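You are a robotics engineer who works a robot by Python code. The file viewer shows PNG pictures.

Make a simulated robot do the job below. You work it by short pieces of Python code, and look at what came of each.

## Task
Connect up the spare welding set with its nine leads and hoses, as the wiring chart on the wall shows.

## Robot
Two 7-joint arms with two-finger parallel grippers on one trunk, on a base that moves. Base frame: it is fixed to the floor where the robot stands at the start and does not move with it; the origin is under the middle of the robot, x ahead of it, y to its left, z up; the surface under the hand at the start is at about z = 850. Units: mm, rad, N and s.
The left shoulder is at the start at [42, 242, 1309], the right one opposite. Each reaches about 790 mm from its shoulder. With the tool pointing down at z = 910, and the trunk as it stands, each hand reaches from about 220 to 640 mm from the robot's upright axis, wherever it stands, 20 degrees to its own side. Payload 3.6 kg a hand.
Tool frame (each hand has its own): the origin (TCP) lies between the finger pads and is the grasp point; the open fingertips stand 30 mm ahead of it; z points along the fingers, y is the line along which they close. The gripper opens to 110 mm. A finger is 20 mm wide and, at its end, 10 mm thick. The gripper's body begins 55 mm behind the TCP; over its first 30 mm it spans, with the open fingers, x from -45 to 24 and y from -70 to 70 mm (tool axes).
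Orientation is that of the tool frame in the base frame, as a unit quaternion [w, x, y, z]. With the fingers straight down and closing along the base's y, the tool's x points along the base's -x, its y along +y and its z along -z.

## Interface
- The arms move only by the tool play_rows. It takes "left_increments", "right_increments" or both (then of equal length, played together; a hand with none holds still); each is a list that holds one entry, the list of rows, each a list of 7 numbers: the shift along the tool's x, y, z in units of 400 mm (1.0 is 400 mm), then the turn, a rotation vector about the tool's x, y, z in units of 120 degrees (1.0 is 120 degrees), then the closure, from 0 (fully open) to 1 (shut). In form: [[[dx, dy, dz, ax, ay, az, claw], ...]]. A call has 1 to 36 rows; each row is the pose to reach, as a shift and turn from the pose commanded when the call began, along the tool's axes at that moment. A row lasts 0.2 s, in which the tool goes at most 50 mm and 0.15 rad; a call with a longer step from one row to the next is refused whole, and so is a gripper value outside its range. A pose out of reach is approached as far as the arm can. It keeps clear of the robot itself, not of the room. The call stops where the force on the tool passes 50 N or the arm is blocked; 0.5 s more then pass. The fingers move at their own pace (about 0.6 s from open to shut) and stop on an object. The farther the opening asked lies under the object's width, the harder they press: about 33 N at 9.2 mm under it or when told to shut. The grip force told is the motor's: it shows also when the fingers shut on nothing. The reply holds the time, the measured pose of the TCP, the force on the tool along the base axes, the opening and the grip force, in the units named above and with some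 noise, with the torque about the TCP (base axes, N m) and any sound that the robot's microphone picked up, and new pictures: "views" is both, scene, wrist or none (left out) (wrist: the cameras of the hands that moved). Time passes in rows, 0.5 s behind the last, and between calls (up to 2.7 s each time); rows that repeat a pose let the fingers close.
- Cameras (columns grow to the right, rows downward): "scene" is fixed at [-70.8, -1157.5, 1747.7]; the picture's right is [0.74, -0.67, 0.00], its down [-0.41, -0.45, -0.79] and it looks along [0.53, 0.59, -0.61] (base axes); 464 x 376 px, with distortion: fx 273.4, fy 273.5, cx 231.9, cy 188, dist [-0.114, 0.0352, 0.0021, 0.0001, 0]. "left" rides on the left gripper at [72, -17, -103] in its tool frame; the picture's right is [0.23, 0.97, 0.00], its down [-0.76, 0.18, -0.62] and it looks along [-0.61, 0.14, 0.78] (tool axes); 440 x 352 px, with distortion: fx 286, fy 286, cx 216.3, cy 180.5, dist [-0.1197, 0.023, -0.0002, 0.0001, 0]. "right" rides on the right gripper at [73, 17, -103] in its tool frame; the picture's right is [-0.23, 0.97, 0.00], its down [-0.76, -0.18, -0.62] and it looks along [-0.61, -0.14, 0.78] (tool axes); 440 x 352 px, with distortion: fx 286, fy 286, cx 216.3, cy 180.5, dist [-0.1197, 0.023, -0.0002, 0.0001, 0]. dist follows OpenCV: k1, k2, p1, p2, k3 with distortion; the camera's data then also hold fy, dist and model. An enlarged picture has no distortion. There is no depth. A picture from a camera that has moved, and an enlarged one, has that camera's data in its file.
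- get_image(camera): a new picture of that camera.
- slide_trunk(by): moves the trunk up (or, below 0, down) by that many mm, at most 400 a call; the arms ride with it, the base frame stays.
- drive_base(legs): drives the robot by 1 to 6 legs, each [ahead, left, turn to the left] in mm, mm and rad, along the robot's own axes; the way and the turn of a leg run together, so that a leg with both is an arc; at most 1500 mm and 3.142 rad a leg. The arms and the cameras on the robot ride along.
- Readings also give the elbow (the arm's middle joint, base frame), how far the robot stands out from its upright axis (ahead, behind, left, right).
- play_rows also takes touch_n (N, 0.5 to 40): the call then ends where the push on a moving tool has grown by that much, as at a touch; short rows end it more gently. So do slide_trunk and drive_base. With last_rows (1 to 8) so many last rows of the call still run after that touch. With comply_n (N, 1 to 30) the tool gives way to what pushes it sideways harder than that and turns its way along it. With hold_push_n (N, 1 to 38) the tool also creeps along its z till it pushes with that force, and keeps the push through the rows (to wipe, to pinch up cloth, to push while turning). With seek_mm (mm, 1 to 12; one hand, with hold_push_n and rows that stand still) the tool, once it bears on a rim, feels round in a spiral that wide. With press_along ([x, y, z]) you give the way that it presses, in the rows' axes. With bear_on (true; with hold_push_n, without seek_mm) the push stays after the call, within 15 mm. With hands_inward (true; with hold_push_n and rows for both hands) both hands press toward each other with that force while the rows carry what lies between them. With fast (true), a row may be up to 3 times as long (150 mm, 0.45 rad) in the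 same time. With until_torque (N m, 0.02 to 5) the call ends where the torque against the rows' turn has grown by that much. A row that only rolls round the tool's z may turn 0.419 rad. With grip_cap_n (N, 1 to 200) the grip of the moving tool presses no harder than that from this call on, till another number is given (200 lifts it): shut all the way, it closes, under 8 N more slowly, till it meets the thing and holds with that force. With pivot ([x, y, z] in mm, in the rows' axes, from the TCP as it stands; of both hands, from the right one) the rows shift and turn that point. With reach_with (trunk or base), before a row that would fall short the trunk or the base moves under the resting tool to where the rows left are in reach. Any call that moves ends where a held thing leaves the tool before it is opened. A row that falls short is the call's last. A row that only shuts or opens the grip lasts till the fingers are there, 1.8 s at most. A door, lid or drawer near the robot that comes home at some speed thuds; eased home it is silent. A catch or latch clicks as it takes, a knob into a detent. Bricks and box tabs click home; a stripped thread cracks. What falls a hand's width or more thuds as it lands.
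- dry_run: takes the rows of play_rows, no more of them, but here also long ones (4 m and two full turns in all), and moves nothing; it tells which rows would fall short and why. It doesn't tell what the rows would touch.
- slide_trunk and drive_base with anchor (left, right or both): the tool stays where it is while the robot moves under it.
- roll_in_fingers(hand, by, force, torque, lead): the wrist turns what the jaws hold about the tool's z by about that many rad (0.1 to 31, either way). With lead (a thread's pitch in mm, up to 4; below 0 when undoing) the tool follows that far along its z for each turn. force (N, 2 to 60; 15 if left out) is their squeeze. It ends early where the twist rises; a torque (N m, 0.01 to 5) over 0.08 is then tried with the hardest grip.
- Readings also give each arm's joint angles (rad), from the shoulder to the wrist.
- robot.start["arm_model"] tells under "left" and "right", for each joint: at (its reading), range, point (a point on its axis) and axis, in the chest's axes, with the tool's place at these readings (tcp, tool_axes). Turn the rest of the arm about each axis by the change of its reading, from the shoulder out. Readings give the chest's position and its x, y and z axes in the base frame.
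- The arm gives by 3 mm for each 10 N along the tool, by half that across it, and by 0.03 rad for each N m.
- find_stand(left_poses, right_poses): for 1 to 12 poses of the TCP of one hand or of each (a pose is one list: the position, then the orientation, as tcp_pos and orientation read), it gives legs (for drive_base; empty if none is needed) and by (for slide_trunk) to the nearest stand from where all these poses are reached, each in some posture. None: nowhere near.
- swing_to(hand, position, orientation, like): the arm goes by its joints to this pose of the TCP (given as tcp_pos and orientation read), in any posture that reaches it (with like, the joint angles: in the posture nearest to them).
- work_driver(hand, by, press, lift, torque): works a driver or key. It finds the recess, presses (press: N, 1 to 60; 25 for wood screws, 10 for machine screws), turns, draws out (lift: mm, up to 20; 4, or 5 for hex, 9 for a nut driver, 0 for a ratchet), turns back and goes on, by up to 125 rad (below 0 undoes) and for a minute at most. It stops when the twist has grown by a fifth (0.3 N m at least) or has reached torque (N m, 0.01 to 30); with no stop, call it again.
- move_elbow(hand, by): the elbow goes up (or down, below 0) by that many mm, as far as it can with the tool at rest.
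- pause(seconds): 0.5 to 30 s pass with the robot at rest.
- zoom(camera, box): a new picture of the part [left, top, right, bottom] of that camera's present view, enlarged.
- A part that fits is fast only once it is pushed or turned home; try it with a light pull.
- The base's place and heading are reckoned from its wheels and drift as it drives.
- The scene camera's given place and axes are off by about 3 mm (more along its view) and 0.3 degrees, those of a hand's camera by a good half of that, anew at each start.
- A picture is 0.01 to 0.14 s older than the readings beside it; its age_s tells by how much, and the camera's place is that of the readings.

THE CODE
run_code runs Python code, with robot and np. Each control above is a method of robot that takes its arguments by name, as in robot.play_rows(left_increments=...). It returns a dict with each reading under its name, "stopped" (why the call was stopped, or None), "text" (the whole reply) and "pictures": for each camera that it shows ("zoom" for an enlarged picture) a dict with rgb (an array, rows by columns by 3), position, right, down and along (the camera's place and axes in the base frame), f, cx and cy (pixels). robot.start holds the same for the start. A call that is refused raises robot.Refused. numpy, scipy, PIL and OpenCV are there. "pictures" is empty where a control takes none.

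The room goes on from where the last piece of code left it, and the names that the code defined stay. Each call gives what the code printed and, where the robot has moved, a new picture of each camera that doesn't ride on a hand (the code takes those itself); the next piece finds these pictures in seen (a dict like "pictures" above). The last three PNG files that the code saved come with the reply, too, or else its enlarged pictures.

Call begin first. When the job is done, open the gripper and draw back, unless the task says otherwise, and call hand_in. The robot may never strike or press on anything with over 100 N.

Request:
begin()

```text
The code runs in /workdir/runs/start0.
t: 0.0
left_tcp_pos: [349.3, -5.7, 1235.2]
left_orientation: [0.001, -0.001, 1.0, 0.0]
left_ft_force: [0.1, 0.3, -0.8]
left_wrist_torque: [0.02, -0.01, -0.01]
left_grip_width: 109.8
left_grip_force: 0.1
left_joint angles: [2.161, 0.215, -1.749, 1.841, 2.566, -1.669, 2.04]
left_elbow: [312.9, 279.3, 1462.0]
right_tcp_pos: [276.6, -386.6, 1303.3]
right_orientation: [0.0, 0.0, 1.0, 0.0]
right_ft_force: [-0.2, -0.9, 0.5]
right_wrist_torque: [0.01, -0.03, 0.0]
right_grip_width: 109.9
right_grip_force: 0.1
right_joint angles: [0.38, 2.4, -0.134, 2.173, 2.861, -1.623, 0.799]
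right_elbow: [-4.4, -457.1, 1532.9]
trunk travel left (down, up): [-423.0, 340.0]
robot x, y, heading: [3.4, -2.8, 0.001]
stands out: [406.0, 270.0, 336.0, 530.0]
chest position: [22.2, -0.1, 1309.1]
chest axes: [[0.9982, 0.0, -0.0601], [0.0, 1.0, 0.0002], [0.0601, -0.0002, 0.9982]]
at 0 s; pictures: scene
```

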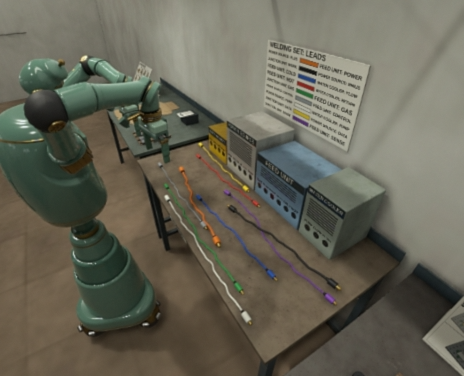

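```python
from PIL import Image
import cv2, json
def save(p,name,scale=1):
    im=Image.fromarray(p['rgb'])
    if scale!=1: im=im.resize((int(im.width*scale),int(im.height*scale)),Image.LANCZOS)
    im.save(name)
r=robot.zoom(camera='scene',box=[255,30,375,160]); save(r['pictures']['zoom'],'a.png',2)
print(r['pictures']['zoom']['rgb'].shape, {k:v for k,v in r['pictures']['zoom'].items() if k!='rgb'})
r=robot.zoom(camera='scene',box=[195,105,395,265]); save(r['pictures']['zoom'],'b.png',2)
r=robot.zoom(camera='scene',box=[140,130,360,340]); save(r['pictures']['zoom'],'c.png',2)
print(robot.start.keys()); print(robot.start['arm_model'])
```

```text
(380, 464, 3) {'position': array([  -70.8, -1157.5,  1747.7]), 'right': array([ 0.7442, -0.6679,  0.    ]), 'down': array([-0.4059, -0.4523, -0.7941]), 'along': array([ 0.5304,  0.591 , -0.6077]), 'f': 736.0, 'cx': -5.3, 'cy': 455.7, 'age_s': 0.088}
dict_keys(['stopped', 'text', 't', 'left_tcp_pos', 'left_orientation', 'left_ft_force', 'left_wrist_torque', 'left_grip_width', 'left_grip_force', 'left_joint angles', 'left_elbow', 'right_tcp_pos', 'right_orientation', 'right_ft_force', 'right_wrist_torque', 'right_grip_width', 'right_grip_force', 'right_joint angles', 'right_elbow', 'trunk travel left (down, up)', 'robot x, y, heading', 'stands out', 'chest position', 'chest axes', 'pictures', 'arm_model'])
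{'left': {'at': [2.16107, 0.21398, -1.74847, 1.84115, 2.56563, -1.66888, 2.04029], 'range': [[-1.15192, 2.96706], [-0.40143, 2.56563], [-2.56563, 2.56563], [0.03491, 2.51327], [-2.86234, 2.86234], [-2.86234, 2.86234], [-3.00197, 3.00197]], 'point': [[19.6, 173.9, 0.2], [19.6, 241.9, 0.2], [95.5, 261.8, 51.1], [280.7, 280.2, 169.1], [309.9, 188.0, 168.0], [318.8, -4.6, 133.9], [322.1, -4.6, 79.0]], 'axis': [[0.0, -1.0, 0.0002], [-0.5568, 0.0001, 0.8306], [-0.8117, -0.2125, -0.5441], [0.5168, 0.1726, -0.8385], [-0.0454, 0.9836, 0.1745], [-0.8012, 0.3912, 0.4528], [-0.0603, -0.0001, 0.9982]], 'slides': [False, False, False, False, False, False, False], 'tcp': [330.2, -4.6, -55.8], 'tool_axes': [[-0.9982, -0.0007, -0.0603], [-0.0007, 1.0, 0.0001], [0.0603, 0.0001, -0.9982]]}, 'right': {'at': [0.38031, 2.40018, -0.13474, 2.17346, 2.8599, -1.62263, 0.79919], 'range': [[-1.15192, 2.96706], [-0.40143, 2.56563], [-2.56563, 2.56563], [0.03491, 2.51327], [-2.86234, 2.86234], [-2.86234, 2.86234], [-3.00197, 3.00197]], 'point': [[19.6, -173.5, 0.3], [19.6, -241.5, 0.3], [-6.1, -304.7, 64.4], [-38.1, -455.0, 222.2], [57.8, -445.1, 229.2], [242.1, -386.2, 199.0], [245.4, -386.2, 144.1]], 'axis': [[0.0, -1.0, 0.0002], [-0.9284, -0.0001, -0.3716], [-0.274, -0.6752, 0.6848], [-0.124, 0.7309, 0.6711], [0.941, 0.3012, -0.1542], [0.6496, -0.6047, -0.4608], [0.0612, -0.0007, -0.9981]], 'slides': [False, False, False, False, False, False, False], 'tcp': [253.7, -386.3, 9.3], 'tool_axes': [[-0.9981, 0.0009, -0.0612], [0.0009, 1.0, -0.0006], [0.0612, -0.0007, -0.9981]]}}
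at 0 s; pictures: a.png, b.png, c.png
```

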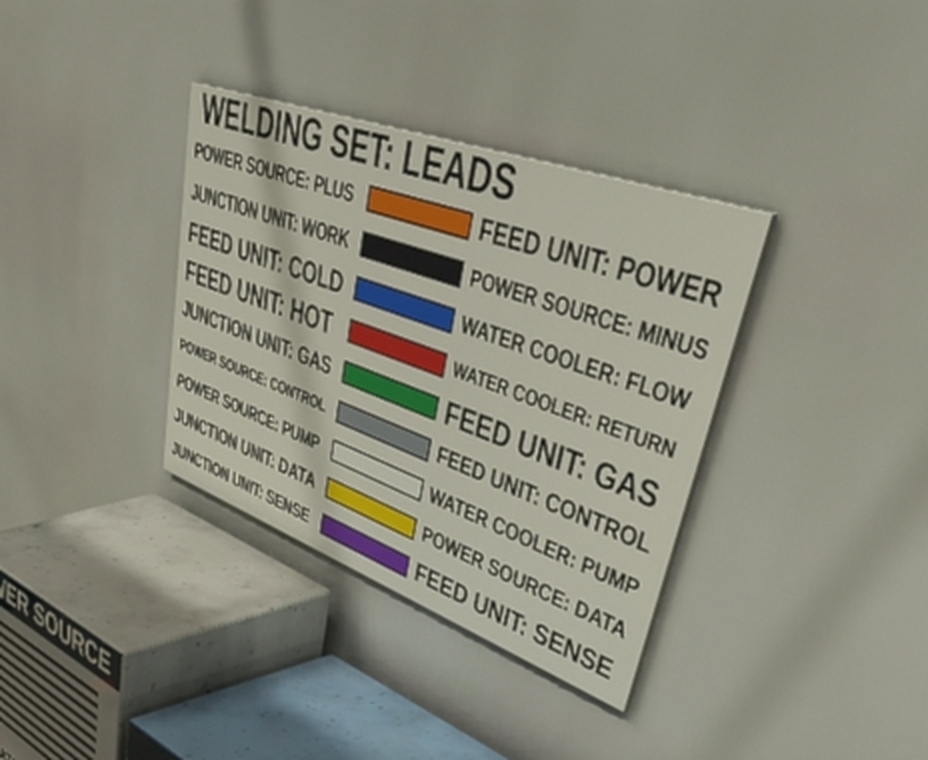

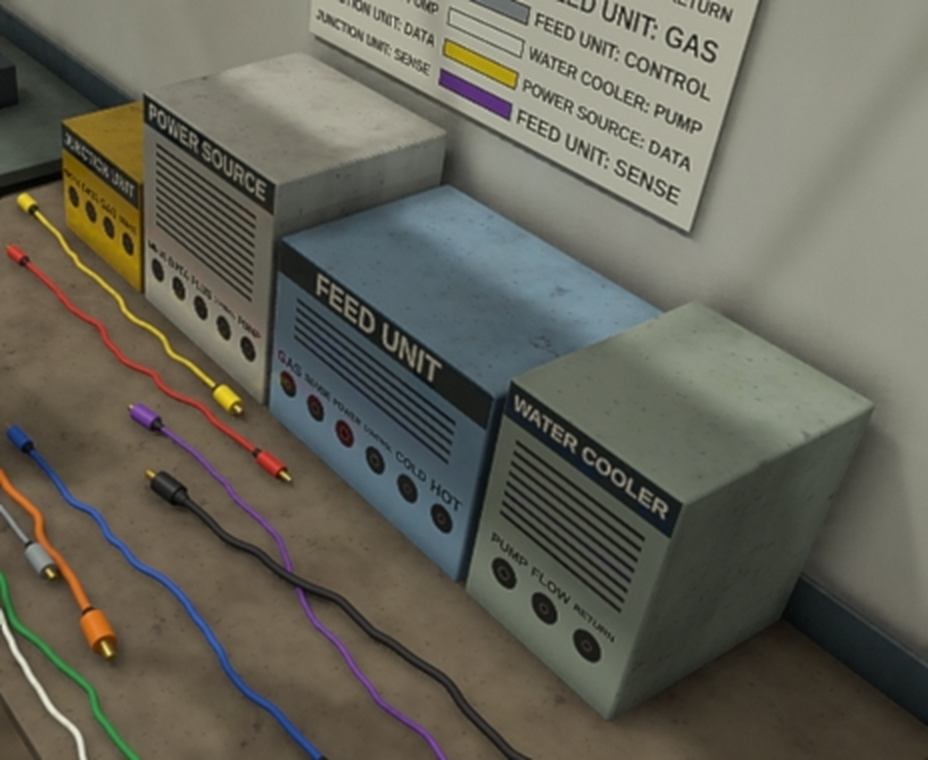

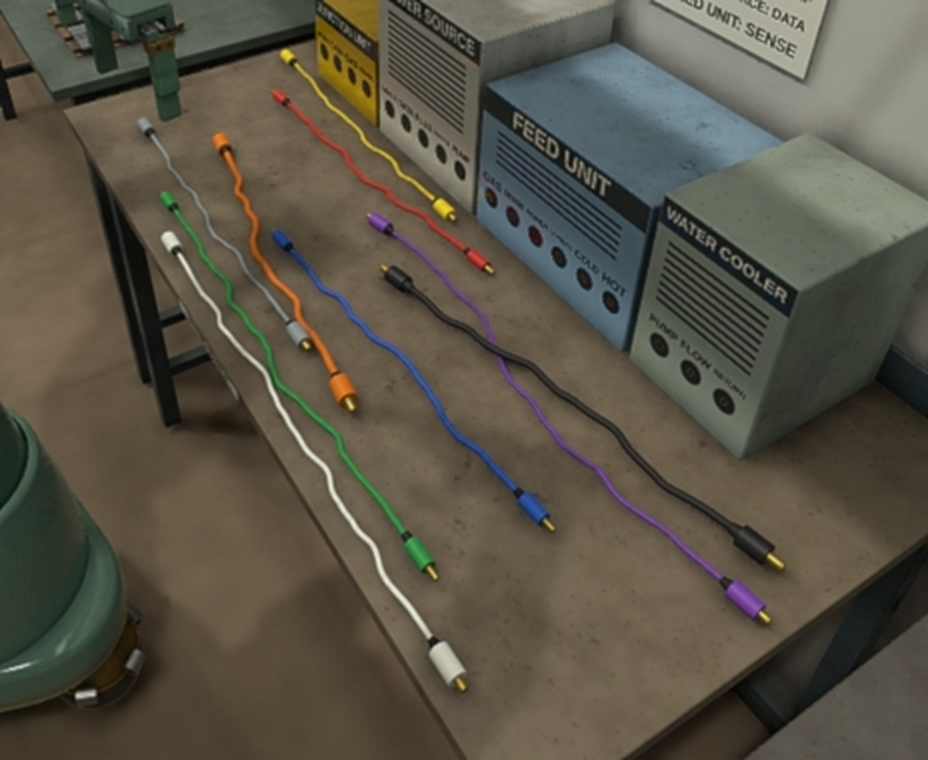

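```python
import time
for c in ['left','right']:
    r=robot.get_image(camera=c); p=r['pictures'][c]; save(p,c+'.png',2); print({k:v for k,v in p.items() if k!='rgb'})
print(r['text'])
r=robot.zoom(camera='scene',box=[195,115,275,195]); save(r['pictures']['zoom'],'b.png',2)
```

```text
{'position': array([ 276.1,  -21.7, 1337.4]), 'right': array([-0.2298,  0.9733, -0.0012]), 'down': array([0.7605, 0.1804, 0.6238]), 'along': array([ 0.6073,  0.1424, -0.7816]), 'f': 286.0, 'cx': 216.3, 'cy': 180.5, 'fy': 286.0, 'dist': array([-1.197e-01,  2.300e-02, -2.000e-04,  1.000e-04,  0.000e+00]), 'model': 'radial', 'age_s': 0.03}
{'position': array([ 203.5, -369.9, 1406.7]), 'right': array([ 2.271e-01,  9.738e-01, -1.000e-04]), 'down': array([ 0.7611, -0.1773,  0.624 ]), 'along': array([ 0.6077, -0.1417, -0.7814]), 'f': 286.0, 'cx': 216.3, 'cy': 180.5, 'fy': 286.0, 'dist': array([-1.197e-01,  2.300e-02, -2.000e-04,  1.000e-04,  0.000e+00]), 'model': 'radial', 'age_s': 0.039}
taken
at 0 s; pictures: left.png, right.png, b.png
```

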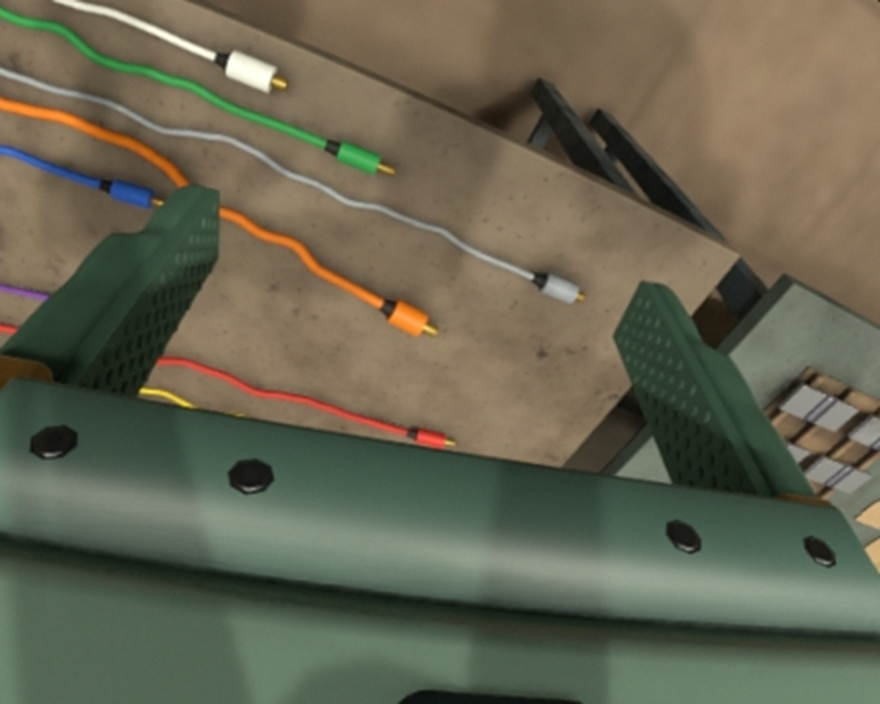

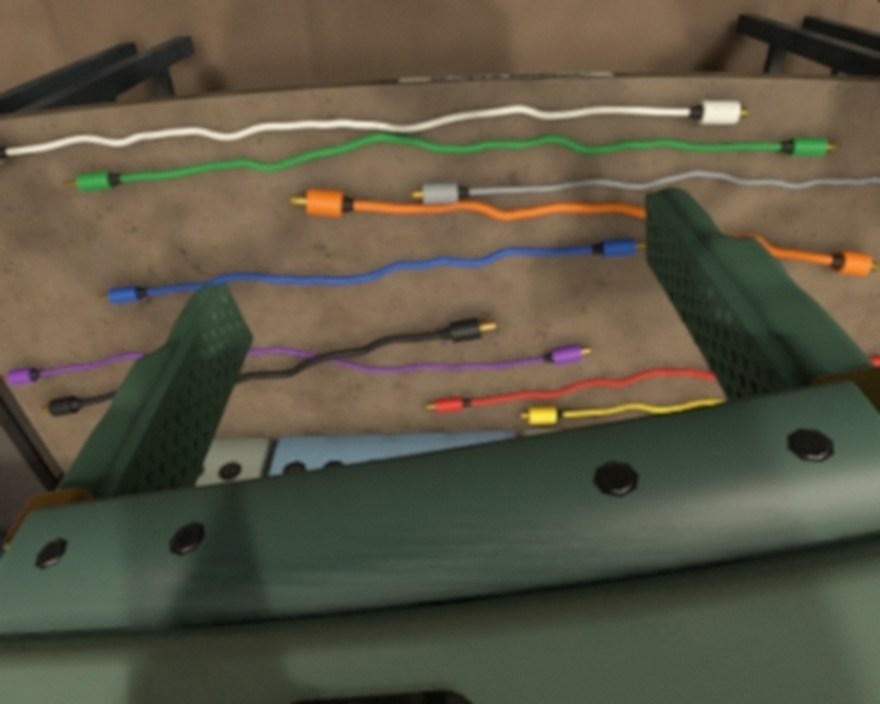

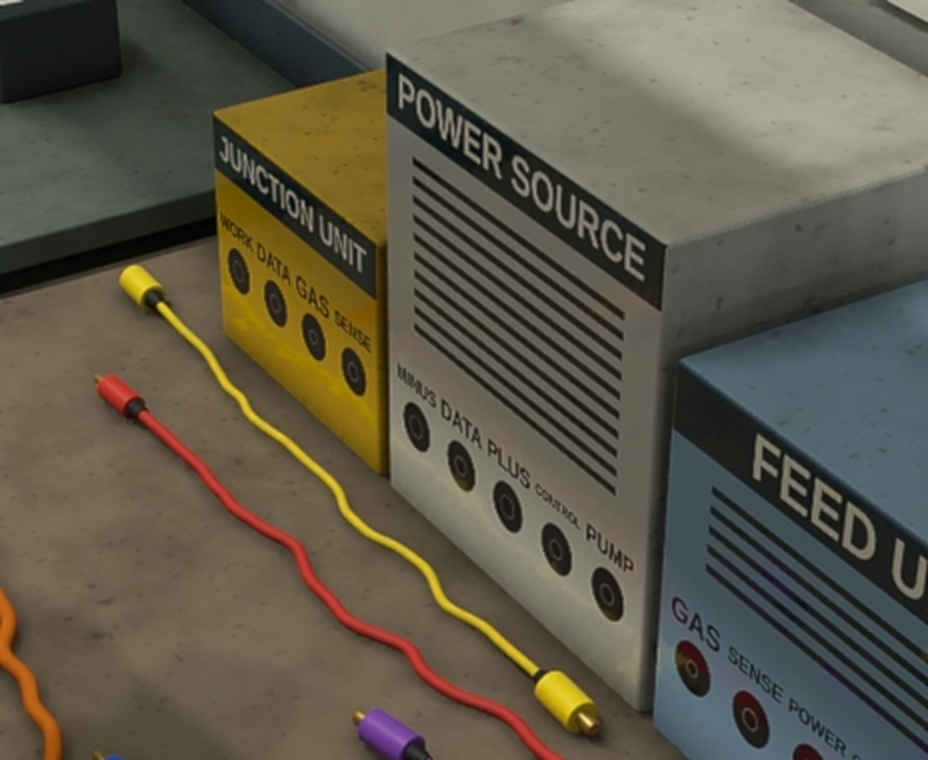

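```python
from scipy.spatial.transform import Rotation as Rot
np.set_printoptions(precision=1,suppress=True,linewidth=150)
def Kof(p):
    return np.array([[p['f'],0,p['cx']],[0,p.get('fy',p['f']),p['cy']],[0,0,1.]]), np.array(p.get('dist',np.zeros(5)),float)
def ray(p,u,v):
    K,D=Kof(p)
    x,y=cv2.undistortPointsIter(np.array([[[u,v]]],float),K,D,None,None,(3,50,1e-9))[0,0]
    d=np.array(p['right'])*x+np.array(p['down'])*y+np.array(p['along'])
    return np.array(p['position'],float), d/np.linalg.norm(d)
def hit(p,u,v,val,ax=2):
    o,d=ray(p,u,v); return o+d*(val-o[ax])/d[ax]
def proj(p,P):
    P=np.atleast_2d(P).astype(float)-np.array(p['position'])
    C=np.stack([P@p['right'],P@p['down'],P@p['along']],1)
    K,D=Kof(p)
    uv,_=cv2.projectPoints(C,np.zeros(3),np.zeros(3),K,D)
    return uv[:,0]
def tri(rays):
    A=np.zeros((3,3));b=np.zeros(3)
    for o,d in rays:
        M=np.eye(3)-np.outer(d,d);A+=M;b+=M@o
    P=np.linalg.solve(A,b)
    return P,[float(np.linalg.norm(np.cross(P-o,d))) for o,d in rays]
zc=robot.zoom(camera='scene',box=[140,130,360,340])['pictures']['zoom']
zb=robot.zoom(camera='scene',box=[195,105,395,265])['pictures']['zoom']
pts={'white':[(171,241),(447,663)],'green':[(167,200),(419,552)],'grey':[(145,126),(297,334)],'orange':[(222,143),(343,388)],'blue':[(282,239),(533,506)],'purple':[(379,223),(745,599)],'black':[(397,277),(754,543)],'red':[(280,96),(477,259)],'yellow':[(288,57),(444,208)]}
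for k,v in pts.items():
    a=[hit(zc,u/2,w/2,862) for u,w in v]; print(k,a,np.linalg.norm(a[0]-a[1]))
for n,(u,w) in {'tabFL':(64,108),'tabFR':(470,760),'tabR':(640,758),'tabR2':(926,541),'tabL':(305,55)}.items(): print(n,hit(zc,u/2,w/2,850))
for n,(u,w) in {'JU_L':(67,220),'JU_R':(141,293),'PS_L':(146,296),'PS_R':(266,404),'FU_L':(270,409),'FU_R':(459,582),'WC_L':(467,592),'WC_R':(611,718),'WC_back':(781,620)}.items(): print(n,hit(zb,u/2,w/2,850))
```

```text
white [array([ 400.7, -135.6,  862. ]), array([ 264.2, -856.1,  862. ])] 733.3676563936691
green [array([449., -44., 862.]), array([ 324.3, -752.9,  862. ])] 719.7081944436305
grey [array([532.6, 167.9, 862. ]), array([ 422.6, -412.9,  862. ])] 591.113311448557
orange [array([602.3,  33.7, 862. ]), array([ 408.3, -525.4,  862. ])] 591.775679222274
blue [array([ 525.1, -241. ,  862. ]), array([ 455., -795.,  862.])] 558.4466136918626
purple [array([ 656.7, -308. ,  862. ]), array([  531.2, -1008.9,   862. ])] 712.0840219279008
black [array([ 595.2, -417.1,  862. ]), array([ 594. , -980.7,  862. ])] 563.6730453329184
red [array([767.3,  93.3, 862. ]), array([ 706.8, -465. ,  862. ])] 561.592230477558
yellow [array([866.7, 202.3, 862. ]), array([ 755.7, -346.8,  862. ])] 560.2355342696967
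tabFL [462.5 337.3 850. ]
tabFR [ 223.2 -927.7  850. ]
tabR [  336.7 -1027.3   850. ]
tabR2 [  742.  -1099.9   850. ]
tabL [909.4 204.9 850. ]
JU_L [893.2 139.2 850. ]
JU_R [842.8 -88.3 850. ]
PS_L [842.9 -98.5 850. ]
PS_R [ 792.4 -376.3  850. ]
FU_L [ 789.  -386.4  850. ]
FU_R [ 727.  -713.4  850. ]
WC_L [ 721.8 -727.3  850. ]
WC_R [ 692.6 -909.   850. ]
WC_back [ 920.6 -955.8  850. ]
at 0 s; pictures: 008_zoom.png, 009_zoom.png
```

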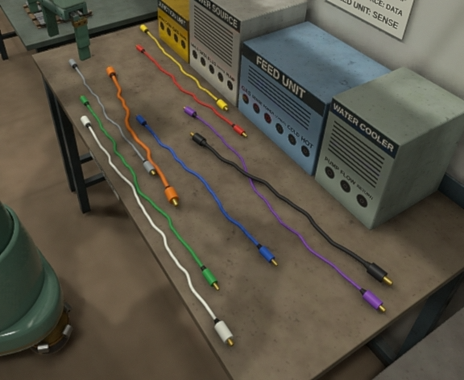

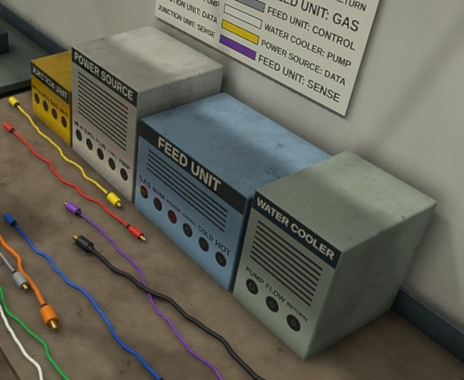

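```python
S=dict(robot.start)
LOG=[]
def upd(r):
    global S
    for k,v in r.items():
        if k not in('pictures',): S[k]=v
    return r
def q2R(q): return Rot.from_quat([q[1],q[2],q[3],q[0]]).as_matrix()
def R2q(R):
    q=Rot.from_matrix(R).as_quat(); return [float(q[3]),float(q[0]),float(q[1]),float(q[2])]
def pose(h): return np.array(S[h+'_tcp_pos'],float), q2R(S[h+'_orientation'])
print({k:v for k,v in S.items() if k not in('pictures','arm_model','text')})
r=robot.zoom(camera='scene',box=[0,30,280,350]); save(r['pictures']['zoom'],'a.png',2)
r=robot.zoom(camera='scene',box=[100,70,190,180]); save(r['pictures']['zoom'],'b.png',2)
r=robot.zoom(camera='left',box=[170,130,240,190]); save(r['pictures']['zoom'],'c.png',2)
```

```text
{'stopped': None, 't': 0.0, 'left_tcp_pos': [349.3, -5.7, 1235.2], 'left_orientation': [0.001, -0.001, 1.0, 0.0], 'left_ft_force': [0.1, 0.3, -0.8], 'left_wrist_torque': [0.02, -0.01, -0.01], 'left_grip_width': 109.8, 'left_grip_force': 0.1, 'left_joint angles': [2.161, 0.215, -1.749, 1.841, 2.566, -1.669, 2.04], 'left_elbow': [312.9, 279.3, 1462.0], 'right_tcp_pos': [276.6, -386.6, 1303.3], 'right_orientation': [0.0, 0.0, 1.0, 0.0], 'right_ft_force': [-0.2, -0.9, 0.5], 'right_wrist_torque': [0.01, -0.03, 0.0], 'right_grip_width': 109.9, 'right_grip_force': 0.1, 'right_joint angles': [0.38, 2.4, -0.134, 2.173, 2.861, -1.623, 0.799], 'right_elbow': [-4.4, -457.1, 1532.9], 'trunk travel left (down, up)': [-423.0, 340.0], 'robot x, y, heading': [3.4, -2.8, 0.001], 'stands out': [406.0, 270.0, 336.0, 530.0], 'chest position': [22.2, -0.1, 1309.1], 'chest axes': [[0.9982, 0.0, -0.0601], [0.0, 1.0, 0.0002], [0.0601, -0.0002, 0.9982]]}
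at 0 s; pictures: a.png, b.png, c.png
```

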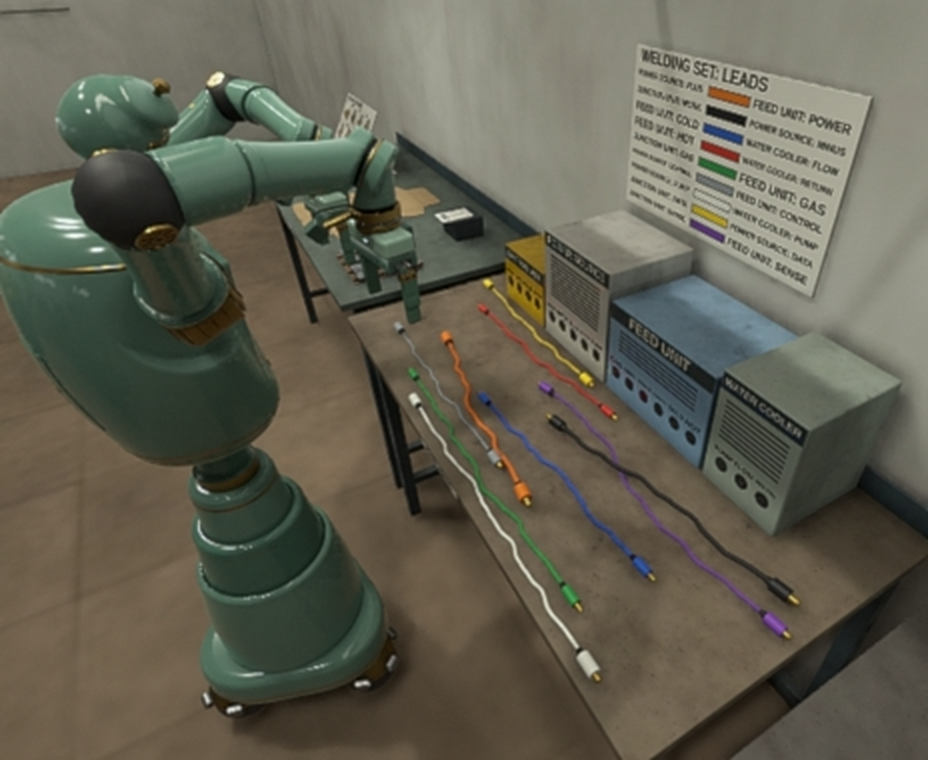

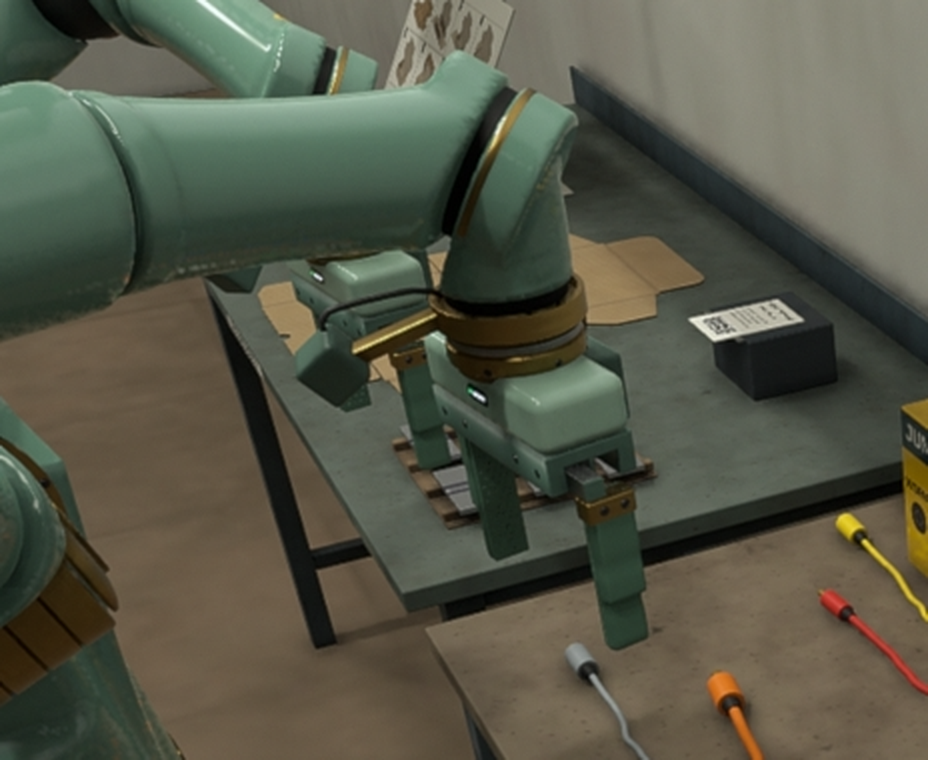

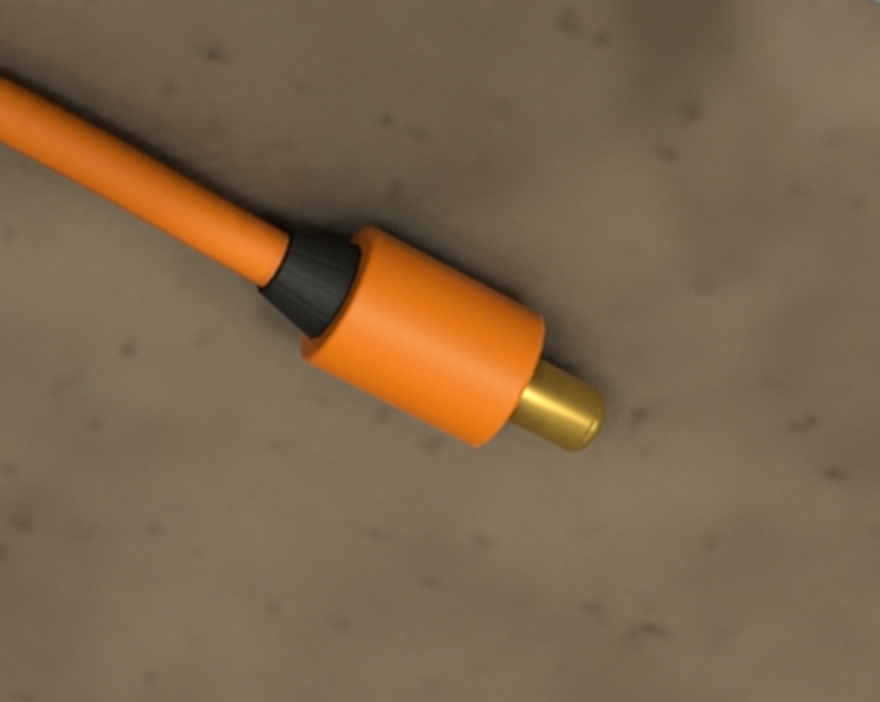

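```python
from scipy.optimize import least_squares
AM=robot.start['arm_model']
def fk_chest(h,q):
    m=AM[h]; R=np.eye(3); t=np.zeros(3); pts=[]
    for i in range(7):
        a=np.array(m['axis'][i]); a=a/np.linalg.norm(a); p=np.array(m['point'][i])
        pts.append(R@p+t)
        Ri=Rot.from_rotvec(a*(q[i]-m['at'][i])).as_matrix()
        t=t+R@(p-Ri@p); R=R@Ri
    return R@np.array(m['tcp'])+t, R@np.array(m['tool_axes']).T, pts
def chest(): return np.array(S['chest position']), np.array(S['chest axes']).T
def fk(h,q,ch=None):
    c,C=ch or chest(); p,R,pts=fk_chest(h,q); return c+C@p, C@R, [c+C@x for x in pts]
for h in ['left','right']:
    p,R,pts=fk(h,S[h+'_joint angles']); print(p,pose(h)[0]); print(np.round(R,3).tolist()); print(np.array(pts))
YAW=np.radians(-10.8)
U=np.array([np.cos(YAW),np.sin(YAW),0]); V=np.array([-np.sin(YAW),np.cos(YAW),0]); Z=np.array([0,0,1.])
def B(u,v,z): return U*u+V*v+Z*z
def uvz(P): P=np.asarray(P); return np.stack([P@U,P@V,P@Z],-1)
def Rt(psi,th):
    # psi: heading (deg) relative to bench normal, th: pitch from straight down (deg)
    a=YAW+np.radians(psi); t=np.radians(th); hd=np.array([np.cos(a),np.sin(a),0])
    z=np.sin(t)*hd-np.cos(t)*Z; x=-np.cos(t)*hd-np.sin(t)*Z
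    return np.stack([x,np.cross(z,x),z],1)
for v in [262,20,-300]:
    r=robot.find_stand(left_poses=[list(B(830,v,950))+R2q(Rt(0,35)),list(B(720,v,950))+R2q(Rt(0,35))]); print(r['text'])
r=robot.find_stand(right_poses=[list(B(830,-400,950))+R2q(Rt(0,35))]); print(r)
```

```text
[ 348.7   -4.3 1233.5] [ 349.3   -5.7 1235.2]
[[-1.0, -0.002, -0.0], [-0.002, 1.0, 0.0], [0.0, 0.0, -1.0]]
[[  41.8  173.8 1308.2]
 [  41.8  241.8 1308.2]
 [ 120.6  261.8 1354.4]
 [ 312.5  280.4 1461. ]
 [ 341.7  188.2 1458.2]
 [ 348.8   -4.4 1423.6]
 [ 348.8   -4.4 1368.6]]
[ 276.1 -386.2 1303.2] [ 276.6 -386.6 1303.3]
[[-1.0, 0.0, 0.001], [0.001, 1.0, 0.0], [-0.001, 0.0, -1.0]]
[[  41.8 -173.6 1308.2]
 [  41.8 -241.6 1308.2]
 [  20.  -304.8 1373.7]
 [  -2.4 -455.2 1533.1]
 [  93.7 -445.2 1534.4]
 [ 275.9 -386.3 1493.3]
 [ 275.9 -386.2 1438.3]]
legs: [[225.0, -75.0, 0.0]]
by: -100.0
legs: [[225.0, -150.0, 0.0]]
by: -100.0
legs: [[225.0, -375.0, 0.0]]
by: -100.0
{'stopped': None, 'text': 'legs: [[150.0, -75.0, 0.0]]\nby: -100.0', 'legs': [[150.0, -75.0, 0.0]], 'by': -100.0, 'pictures': {}}
at 0 s; pictures: scene
```

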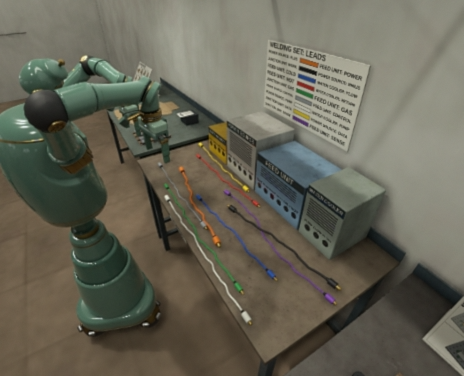

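```python
def st(r=None):
    b=S['robot x, y, heading']
    print('t',S['t'],'stop',S['stopped'],'base uv',uvz(np.array([b[0],b[1],0]))[:2],'hd %.1f'%np.degrees(b[2]-YAW),'chest z',S['chest position'][2])
    for h in ['left','right']:
        p,R=pose(h); print(' ',h,uvz(p),'F',uvz(np.array(S[h+'_ft_force'])),'w',S[h+'_grip_width'],'g',S[h+'_grip_force'],'q',np.round(S[h+'_joint angles'],2).tolist())
def drive_to(u,v,hd=0,**kw):
    b=S['robot x, y, heading']; T=B(u,v,0)[:2]-np.array(b[:2]); c,s=np.cos(b[2]),np.sin(b[2])
    dth=YAW+np.radians(hd)-b[2]
    legs=[]
    if abs(dth)>0.02:
        legs.append([0,0,float(dth)]); c,s=np.cos(b[2]+dth),np.sin(b[2]+dth)
    legs.append([float(c*T[0]+s*T[1]),float(-s*T[0]+c*T[1]),0.0])
    return upd(robot.drive_base(legs=legs,**kw))
r=drive_to(130,-200); print(r['text']); st()
```

```text
t: 3.0
left_tcp_pos: [426.3, -290.0, 1232.9]
left_orientation: [-0.001, 0.097, 0.995, 0.001]
left_ft_force: [-0.2, 0.7, 0.6]
left_wrist_torque: [-0.01, 0.0, -0.02]
left_grip_width: 109.8
left_grip_force: 0.0
left_joint angles: [2.161, 0.215, -1.749, 1.841, 2.566, -1.669, 2.04]
left_elbow: [447.0, -1.0, 1461.3]
right_tcp_pos: [280.3, -650.2, 1302.0]
right_orientation: [-0.001, 0.098, 0.995, 0.001]
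right_ft_force: [-0.6, -0.5, -0.4]
right_wrist_torque: [0.02, 0.0, 0.02]
right_grip_width: 109.9
right_grip_force: 0.1
right_joint angles: [0.38, 2.4, -0.136, 2.175, 2.859, -1.623, 0.799]
right_elbow: [-6.1, -660.7, 1533.9]
trunk travel left (down, up): [-423.0, 340.0]
robot x, y, heading: [84.5, -216.1, -0.199]
stands out: [406.0, 328.0, 335.0, 531.0]
chest position: [105.6, -221.4, 1311.7]
chest axes: [[0.9789, -0.1952, -0.0606], [0.1957, 0.9807, 0.001], [0.0592, -0.0128, 0.9982]]
t 3.0 stop None base uv [ 123.5 -196.4] hd -0.6 chest z 1311.7
  left [ 473.1 -205.  1232.9] F [-0.3  0.7  0.6] w 109.8 g 0.0 q [2.16, 0.22, -1.75, 1.84, 2.57, -1.67, 2.04]
  right [ 397.2 -586.2 1302. ] F [-0.5 -0.6 -0.4] w 109.9 g 0.1 q [0.38, 2.4, -0.14, 2.17, 2.86, -1.62, 0.8]
at 3 s; pictures: scene
```

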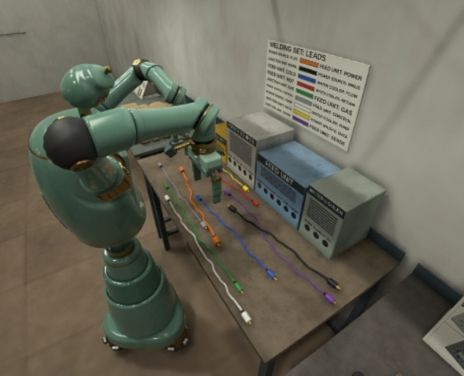

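```python
def lims(h): return np.array(AM[h]['range'])
def ik(h,P,R,q0,ch=None,wreg=0.5):
    L=lims(h); q0=np.clip(np.array(q0,float),L[:,0]+0.021,L[:,1]-0.021)
    def f(q):
        p,Rr,_=fk(h,q,ch)
        return np.r_[p-P,200*Rot.from_matrix(Rr@R.T).as_rotvec(),wreg*(q-q0)]
    s=least_squares(f,q0,bounds=(L[:,0]+0.02,L[:,1]-0.02))
    return s.x,np.linalg.norm(s.fun[:6])
def margin(h,q):
    L=lims(h); return np.minimum(q-L[:,0],L[:,1]-q)
def fakechest(u,v,z):
    C=np.stack([U,V,Z],1)@Rot.from_rotvec([0,0.06,0]).as_matrix()
    return B(u+20,v,z),C
rng=np.random.default_rng(0)
def sols(h,P,R,ch=None,n=30):
    L=lims(h); out=[]
    for i in range(n):
        q,e=ik(h,P,R,rng.uniform(L[:,0],L[:,1]),ch,wreg=0.1)
        if e<1: out.append(q)
    return out
ch=fakechest(180,-200,1230)
t0=time.time()
for h,v in [('left',0),('right',-400)]:
    ss=sols(h,B(825,v,940),Rt(0,35),ch,40)
    ss.sort(key=lambda q:-margin(h,q).min())
    for q in ss[:14]: print(h,np.round(q,2).tolist(),'m %.2f'%margin(h,q).min(),'elbow',uvz(fk(h,q,ch)[2][3]))
print(time.time()-t0)
```

```text
left [1.11, 0.48, -1.11, 1.28, 1.05, -1.36, 1.15] m 0.88 elbow [ 476.6  162.8 1096.8]
left [1.05, 0.45, -1.0, 1.28, 1.01, -1.41, 1.11] m 0.85 elbow [ 472.   155.2 1082. ]
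left [1.04, 0.44, -0.97, 1.28, 1.0, -1.42, 1.1] m 0.84 elbow [ 471.   153.3 1078.9]
left [1.5, 0.52, -1.79, 1.28, 1.26, -1.03, 1.33] m 0.77 elbow [ 501.   172.3 1184.5]
left [0.81, 0.18, -0.41, 1.28, 0.7, -1.61, 0.82] m 0.58 elbow [ 449.7   85.  1020.7]
left [1.69, 0.45, -2.15, 1.28, -2.21, 0.82, -2.16] m 0.42 elbow [ 511.8  155.  1230.1]
left [0.76, 0.01, -0.15, 1.28, 0.51, -1.64, 0.64] m 0.41 elbow [ 442.7   39.8 1009. ]
left [1.31, 0.53, -1.47, 1.28, -2.63, 1.19, -2.54] m 0.24 elbow [ 490.   174.6 1142.9]
left [0.76, -0.19, 0.13, 1.28, 0.28, -1.61, 0.41] m 0.21 elbow [ 439.1  -12.6 1012.2]
left [0.77, -0.26, 0.24, 1.28, 0.18, -1.59, 0.32] m 0.14 elbow [ 439.   -32.8 1018.2]
left [1.83, 0.33, -2.45, 1.28, -2.01, 0.62, -2.0] m 0.12 elbow [ 519.   126.3 1266.2]
left [1.87, 0.28, -2.55, 1.28, 1.48, -0.54, 1.48] m 0.02 elbow [ 520.8  113.6 1276.8]
left [1.87, 0.28, -2.55, 1.28, -1.94, 0.54, -1.94] m 0.02 elbow [ 520.8  113.5 1276.8]
left [1.12, 0.48, -1.14, 1.28, -2.84, 1.35, -2.75] m 0.02 elbow [ 477.5  164.  1099.6]
right [1.34, 0.53, -1.52, 1.28, 1.18, -1.17, 1.27] m 0.93 elbow [ 491.6 -574.8 1149.1]
right [0.94, 0.37, -0.77, 1.28, 0.91, -1.5, 1.02] m 0.77 elbow [ 463.1 -534.9 1055.5]
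right [1.57, 0.5, -1.92, 1.28, 1.29, -0.96, 1.36] m 0.65 elbow [ 504.8 -567.9 1200.6]
right [1.66, 0.47, -2.08, 1.28, 1.34, -0.86, 1.39] m 0.48 elbow [ 509.9 -559.2 1222. ]
right [0.77, 0.05, -0.21, 1.28, 0.56, -1.64, 0.68] m 0.45 elbow [ 444.1 -451.2 1010.8]
right [1.68, 0.45, -2.14, 1.28, -2.22, 0.83, -2.17] m 0.43 elbow [ 511.4 -555.6 1228.8]
right [0.76, 0.02, -0.16, 1.28, 0.52, -1.64, 0.65] m 0.42 elbow [ 442.9 -441.7 1009.4]
right [0.75, -0.04, -0.08, 1.28, 0.46, -1.64, 0.58] m 0.36 elbow [ 441.3 -426.1 1008.3]
right [0.75, -0.05, -0.07, 1.28, 0.45, -1.64, 0.58] m 0.35 elbow [ 441.2 -424.5 1008.3]
right [1.75, 0.41, -2.28, 1.28, 1.39, -0.73, 1.43] m 0.29 elbow [ 515.1 -544.1 1246.2]
right [0.77, -0.24, 0.2, 1.28, 0.22, -1.6, 0.35] m 0.16 elbow [ 439.  -373.9 1015.9]
right [0.78, -0.3, 0.29, 1.28, 2.35, 1.57, 2.49] m 0.10 elbow [ 439.2 -358.4 1021.7]
right [0.8, -0.35, 0.38, 1.28, 0.06, -1.55, 0.21] m 0.05 elbow [ 440.  -344.4 1028.7]
right [0.81, -0.37, 0.4, 1.28, 2.29, 1.54, 2.43] m 0.04 elbow [ 440.2 -340.7 1030.8]
21.71691608428955
at 3 s; pictures: none, as the robot has not moved
```

```python
_AX={h:np.array([np.array(a)/np.linalg.norm(a) for a in AM[h]['axis']]) for h in AM}
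_PT={h:np.array(AM[h]['point']) for h in AM}
def rodr(a,t):
    K=np.array([[0,-a[2],a[1]],[a[2],0,-a[0]],[-a[1],a[0],0]]); return np.eye(3)+np.sin(t)*K+(1-np.cos(t))*K@K
def fkj(h,q,ch):
    m=AM[h]; R=ch[1].copy(); t=ch[0].copy(); P=np.zeros((7,3)); A=np.zeros((7,3))
    for i in range(7):
        a=_AX[h][i]; p=_PT[h][i]; P[i]=R@p+t; A[i]=R@a
        Ri=rodr(a,q[i]-m['at'][i]); t=t+R@(p-Ri@p); R=R@Ri
    p=R@np.array(m['tcp'])+t
    return p,R@np.array(m['tool_axes']).T,P,np.vstack([np.cross(A,p-P).T,200*A.T])
QN=np.array([1.3,0.6,-1.45,1.5,1.2,-1.2,1.2])
def ik(h,P,R,q0,ch=None,qn=None,it=80):
    ch=ch or chest(); L=lims(h); q=np.array(q0,float); qn=QN if qn is None else qn
    W=np.array([1,1,1,0,0.4,0.3,0.1])
    for k in range(it):
        p,Rr,_,J=fkj(h,q,ch)
        e=np.r_[P-p,200*Rot.from_matrix(R@Rr.T).as_rotvec()]
        Jp=J.T@np.linalg.inv(J@J.T+100*np.eye(6))
        g=W*(qn-q)+4*np.maximum(0,0.5-(q-L[:,0]))-4*np.maximum(0,0.5-(L[:,1]-q))
        dq=Jp@e+(0.15*(np.eye(7)-np.linalg.pinv(J)@J)@g if k<it-10 else 0)
        dq*=min(1,0.3/np.abs(dq).max()); q=np.clip(q+dq,L[:,0]+0.02,L[:,1]-0.02)
    p,Rr,_,J=fkj(h,q,ch)
    return q,np.linalg.norm(np.r_[P-p,200*Rot.from_matrix(R@Rr.T).as_rotvec()])
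t0=time.time()
for psi in [90,-90]:
  for u in [450,600,780]:
    for dv in [-50,200,450]:
        q,e=ik('left',B(u,-200+dv,880),Rt(psi,35),QN,ch); print(psi,u,dv,np.round(q,2).tolist(),'e %.1f m %.2f'%(e,margin('left',q).min()),uvz(fk('left',q,ch)[2][3]))
print(time.time()-t0)
```

```text
90 450 -50 [2.15, -0.38, -2.55, 1.57, 2.82, -1.05, 2.98] e 143.4 m 0.02 [ 478.   -89.4 1347.9]
90 450 200 [2.09, -0.38, -2.55, 2.21, 1.87, -0.85, 2.98] e 224.8 m 0.02 [ 484.1  -89.4 1333.7]
90 450 450 [0.88, 1.37, -1.52, 2.23, 1.37, -2.06, 2.98] e 64.2 m 0.02 [ 287.8  341.5 1167.9]
90 600 -50 [1.62, -0.38, -2.55, 0.82, 2.67, -1.73, 2.98] e 98.7 m 0.02 [ 502.7  -89.4 1200.7]
90 600 200 [1.94, -0.07, -2.55, 1.67, 2.15, -1.21, 2.98] e 115.3 m 0.02 [ 522.6    3.9 1299.2]
90 600 450 [1.13, 1.04, -1.53, 1.71, 1.48, -2.02, 2.98] e 8.8 m 0.02 [ 380.6  296.5 1142.9]
90 780 -50 [1.25, -0.28, -1.25, 0.45, 1.15, -2.06, 2.98] e 133.8 m 0.02 [ 494.7  -69.7 1128.9]
90 780 200 [1.3, -0.22, -1.38, 0.05, 1.23, -1.75, 2.53] e 8.8 m 0.02 [ 502.9  -54.8 1136.5]
90 780 450 [1.28, 0.33, -1.44, 0.35, 1.28, -1.58, 2.23] e 0.0 m 0.31 [ 506.5  116.  1127.2]
-90 450 -50 [1.04, 0.43, -1.69, 2.09, 1.13, -1.09, 0.46] e 0.0 m 0.42 [ 463.8  146.8 1063.1]
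-90 450 200 [1.03, 1.28, -1.68, 2.26, 1.59, -0.77, -0.52] e 0.0 m 0.25 [ 314.4  332.5 1160. ]
-90 450 450 [1.11, 1.63, -1.74, 1.72, 2.56, -1.13, -1.62] e 0.0 m 0.30 [ 226.4  355.  1219.5]
-90 600 -50 [1.11, 0.35, -1.51, 1.58, 1.6, -1.04, -0.14] e 0.0 m 0.75 [ 484.3  120.4 1080.9]
-90 600 200 [1.07, 0.98, -1.45, 1.74, 2.02, -1.05, -0.75] e 0.0 m 0.77 [ 388.9  284.9 1126.8]
-90 600 450 [0.92, 1.19, -1.21, 1.18, 2.54, -1.53, -1.37] e 0.0 m 0.32 [ 334.5  320.9 1144.5]
-90 780 -50 [1.21, -0.11, -1.22, 0.43, 1.99, -1.27, -0.91] e 21.6 m 0.29 [ 503.8  -20.7 1113. ]
-90 780 200 [1.2, 0.32, -1.15, 0.48, 2.23, -1.56, -1.15] e 0.0 m 0.45 [ 501.4  116.2 1114.1]
-90 780 450 [1.29, 0.5, -0.88, 0.05, 2.16, -1.93, -1.5] e 66.6 m 0.02 [ 493.5  172.8 1151.6]
0.8386068344116211
at 3 s; pictures: none, as the robot has not moved
```

```python
from scipy.spatial.transform import Slerp
CLAW={'left':0.0,'right':0.0}
def w2c(w): return float(np.clip(1-w/110.,0,1))
def mkrows(h,way,step=40,astep=0.12,claw=None,hold=0,start=None):
    p0,R0=start or pose(h); c=CLAW[h] if claw is None else claw
    rows=[]; pa,Ra=p0,R0
    for (P,R) in way:
        P=pa if P is None else np.asarray(P,float); R=Ra if R is None else R
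        rv=Rot.from_matrix(R@Ra.T).as_rotvec()
        n=max(1,int(np.ceil(max(np.linalg.norm(P-pa)/step,np.linalg.norm(rv)/astep))))
        for i in range(1,n+1):
            s=i/n; p=pa+(P-pa)*s; Rr=Rot.from_rotvec(rv*s).as_matrix()@Ra
            rows.append([float(x) for x in np.r_[R0.T@(p-p0)/400,Rot.from_matrix(R0.T@Rr).as_rotvec()/np.radians(120),c]])
        pa,Ra=P,R
    rows+= [rows[-1]]*hold
    return rows
def dry(h,way,**k):
    rows=mkrows(h,way,**k); return robot.dry_run(**{h+'_increments':[rows]})['text']
def move(h,way,step=40,astep=0.12,claw=None,hold=0,**kw):
    if claw is not None: CLAW[h]=claw
    rows=mkrows(h,way,step,astep,None,hold)
    assert len(rows)<=36,len(rows)
    r=upd(robot.play_rows(**{h+'_increments':[rows]},**kw))
    LOG.append(r['text'])
    if r['stopped']: print('STOPPED',r['stopped'])
    for l in r['text'].split('\n'):
        if any(w in l.lower() for w in('sound','click','thud','short','heard','seek','felt')): print('  >>',l)
    return r
def swing(h,P,R,qn=None):
    q,e=ik(h,P,R,QN if qn is None else qn,qn=qn); print('ik',np.round(q,2).tolist(),'e %.1f'%e)
    return upd(robot.swing_to(hand=h,position=[float(x) for x in P],orientation=R2q(R),like=[float(x) for x in q]))
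def img(h): return robot.get_image(camera=h)['pictures'][h]
def zoom(h,box): return robot.zoom(camera=h,box=[int(round(b)) for b in box])['pictures']['zoom']
r=swing('right',B(560,-480,1120),Rt(0,40)); print(r['text'])
r=swing('left',B(560,60,1120),Rt(0,40)); st()
save(img('left'),'left.png',2); save(img('right'),'right.png',2)
```

```text
ik [1.33, 1.24, -1.41, 2.37, 1.2, -1.51, 1.66] e 0.0
t: 5.6
left_tcp_pos: [425.9, -287.9, 1235.0]
left_orientation: [0.0, 0.097, 0.995, 0.0]
left_ft_force: [-0.1, -0.5, 0.0]
left_wrist_torque: [0.03, 0.0, 0.0]
left_grip_width: 109.8
left_grip_force: 0.1
left_joint angles: [2.155, 0.213, -1.751, 1.843, 2.559, -1.665, 2.04]
left_elbow: [445.8, -2.7, 1462.3]
right_tcp_pos: [461.7, -575.5, 1120.4]
right_orientation: [0.339, 0.088, 0.936, -0.032]
right_ft_force: [-0.2, 0.1, -0.6]
right_wrist_torque: [0.03, -0.02, -0.04]
right_grip_width: 109.9
right_grip_force: 0.1
right_joint angles: [1.244, 1.234, -1.321, 2.361, 1.211, -1.529, 1.644]
right_elbow: [141.8, -759.7, 1272.7]
trunk travel left (down, up): [-423.0, 340.0]
robot x, y, heading: [84.4, -215.8, -0.199]
stands out: [467.0, 328.0, 336.0, 593.0]
chest position: [107.0, -221.0, 1312.5]
chest axes: [[0.979, -0.1952, -0.059], [0.1955, 0.9807, 0.0001], [0.0579, -0.0117, 0.9983]]
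ik [1.33, 1.18, -1.42, 2.39, 1.21, -1.6, 1.78] e 0.0
t 7.8 stop None base uv [ 123.3 -196.2] hd -0.6 chest z 1307.4
  left [ 561.8   59.4 1119.9] F [-0.1  0.1 -0.6] w 109.8 g 0.1 q [1.32, 1.18, -1.39, 2.4, 1.22, -1.61, 1.77]
  right [ 561.5 -479.  1120. ] F [ 0.1  0.3 -0.3] w 109.9 g 0.0 q [1.29, 1.24, -1.36, 2.37, 1.22, -1.52, 1.65]
at 8 s; pictures: scene, left.png, right.png
```

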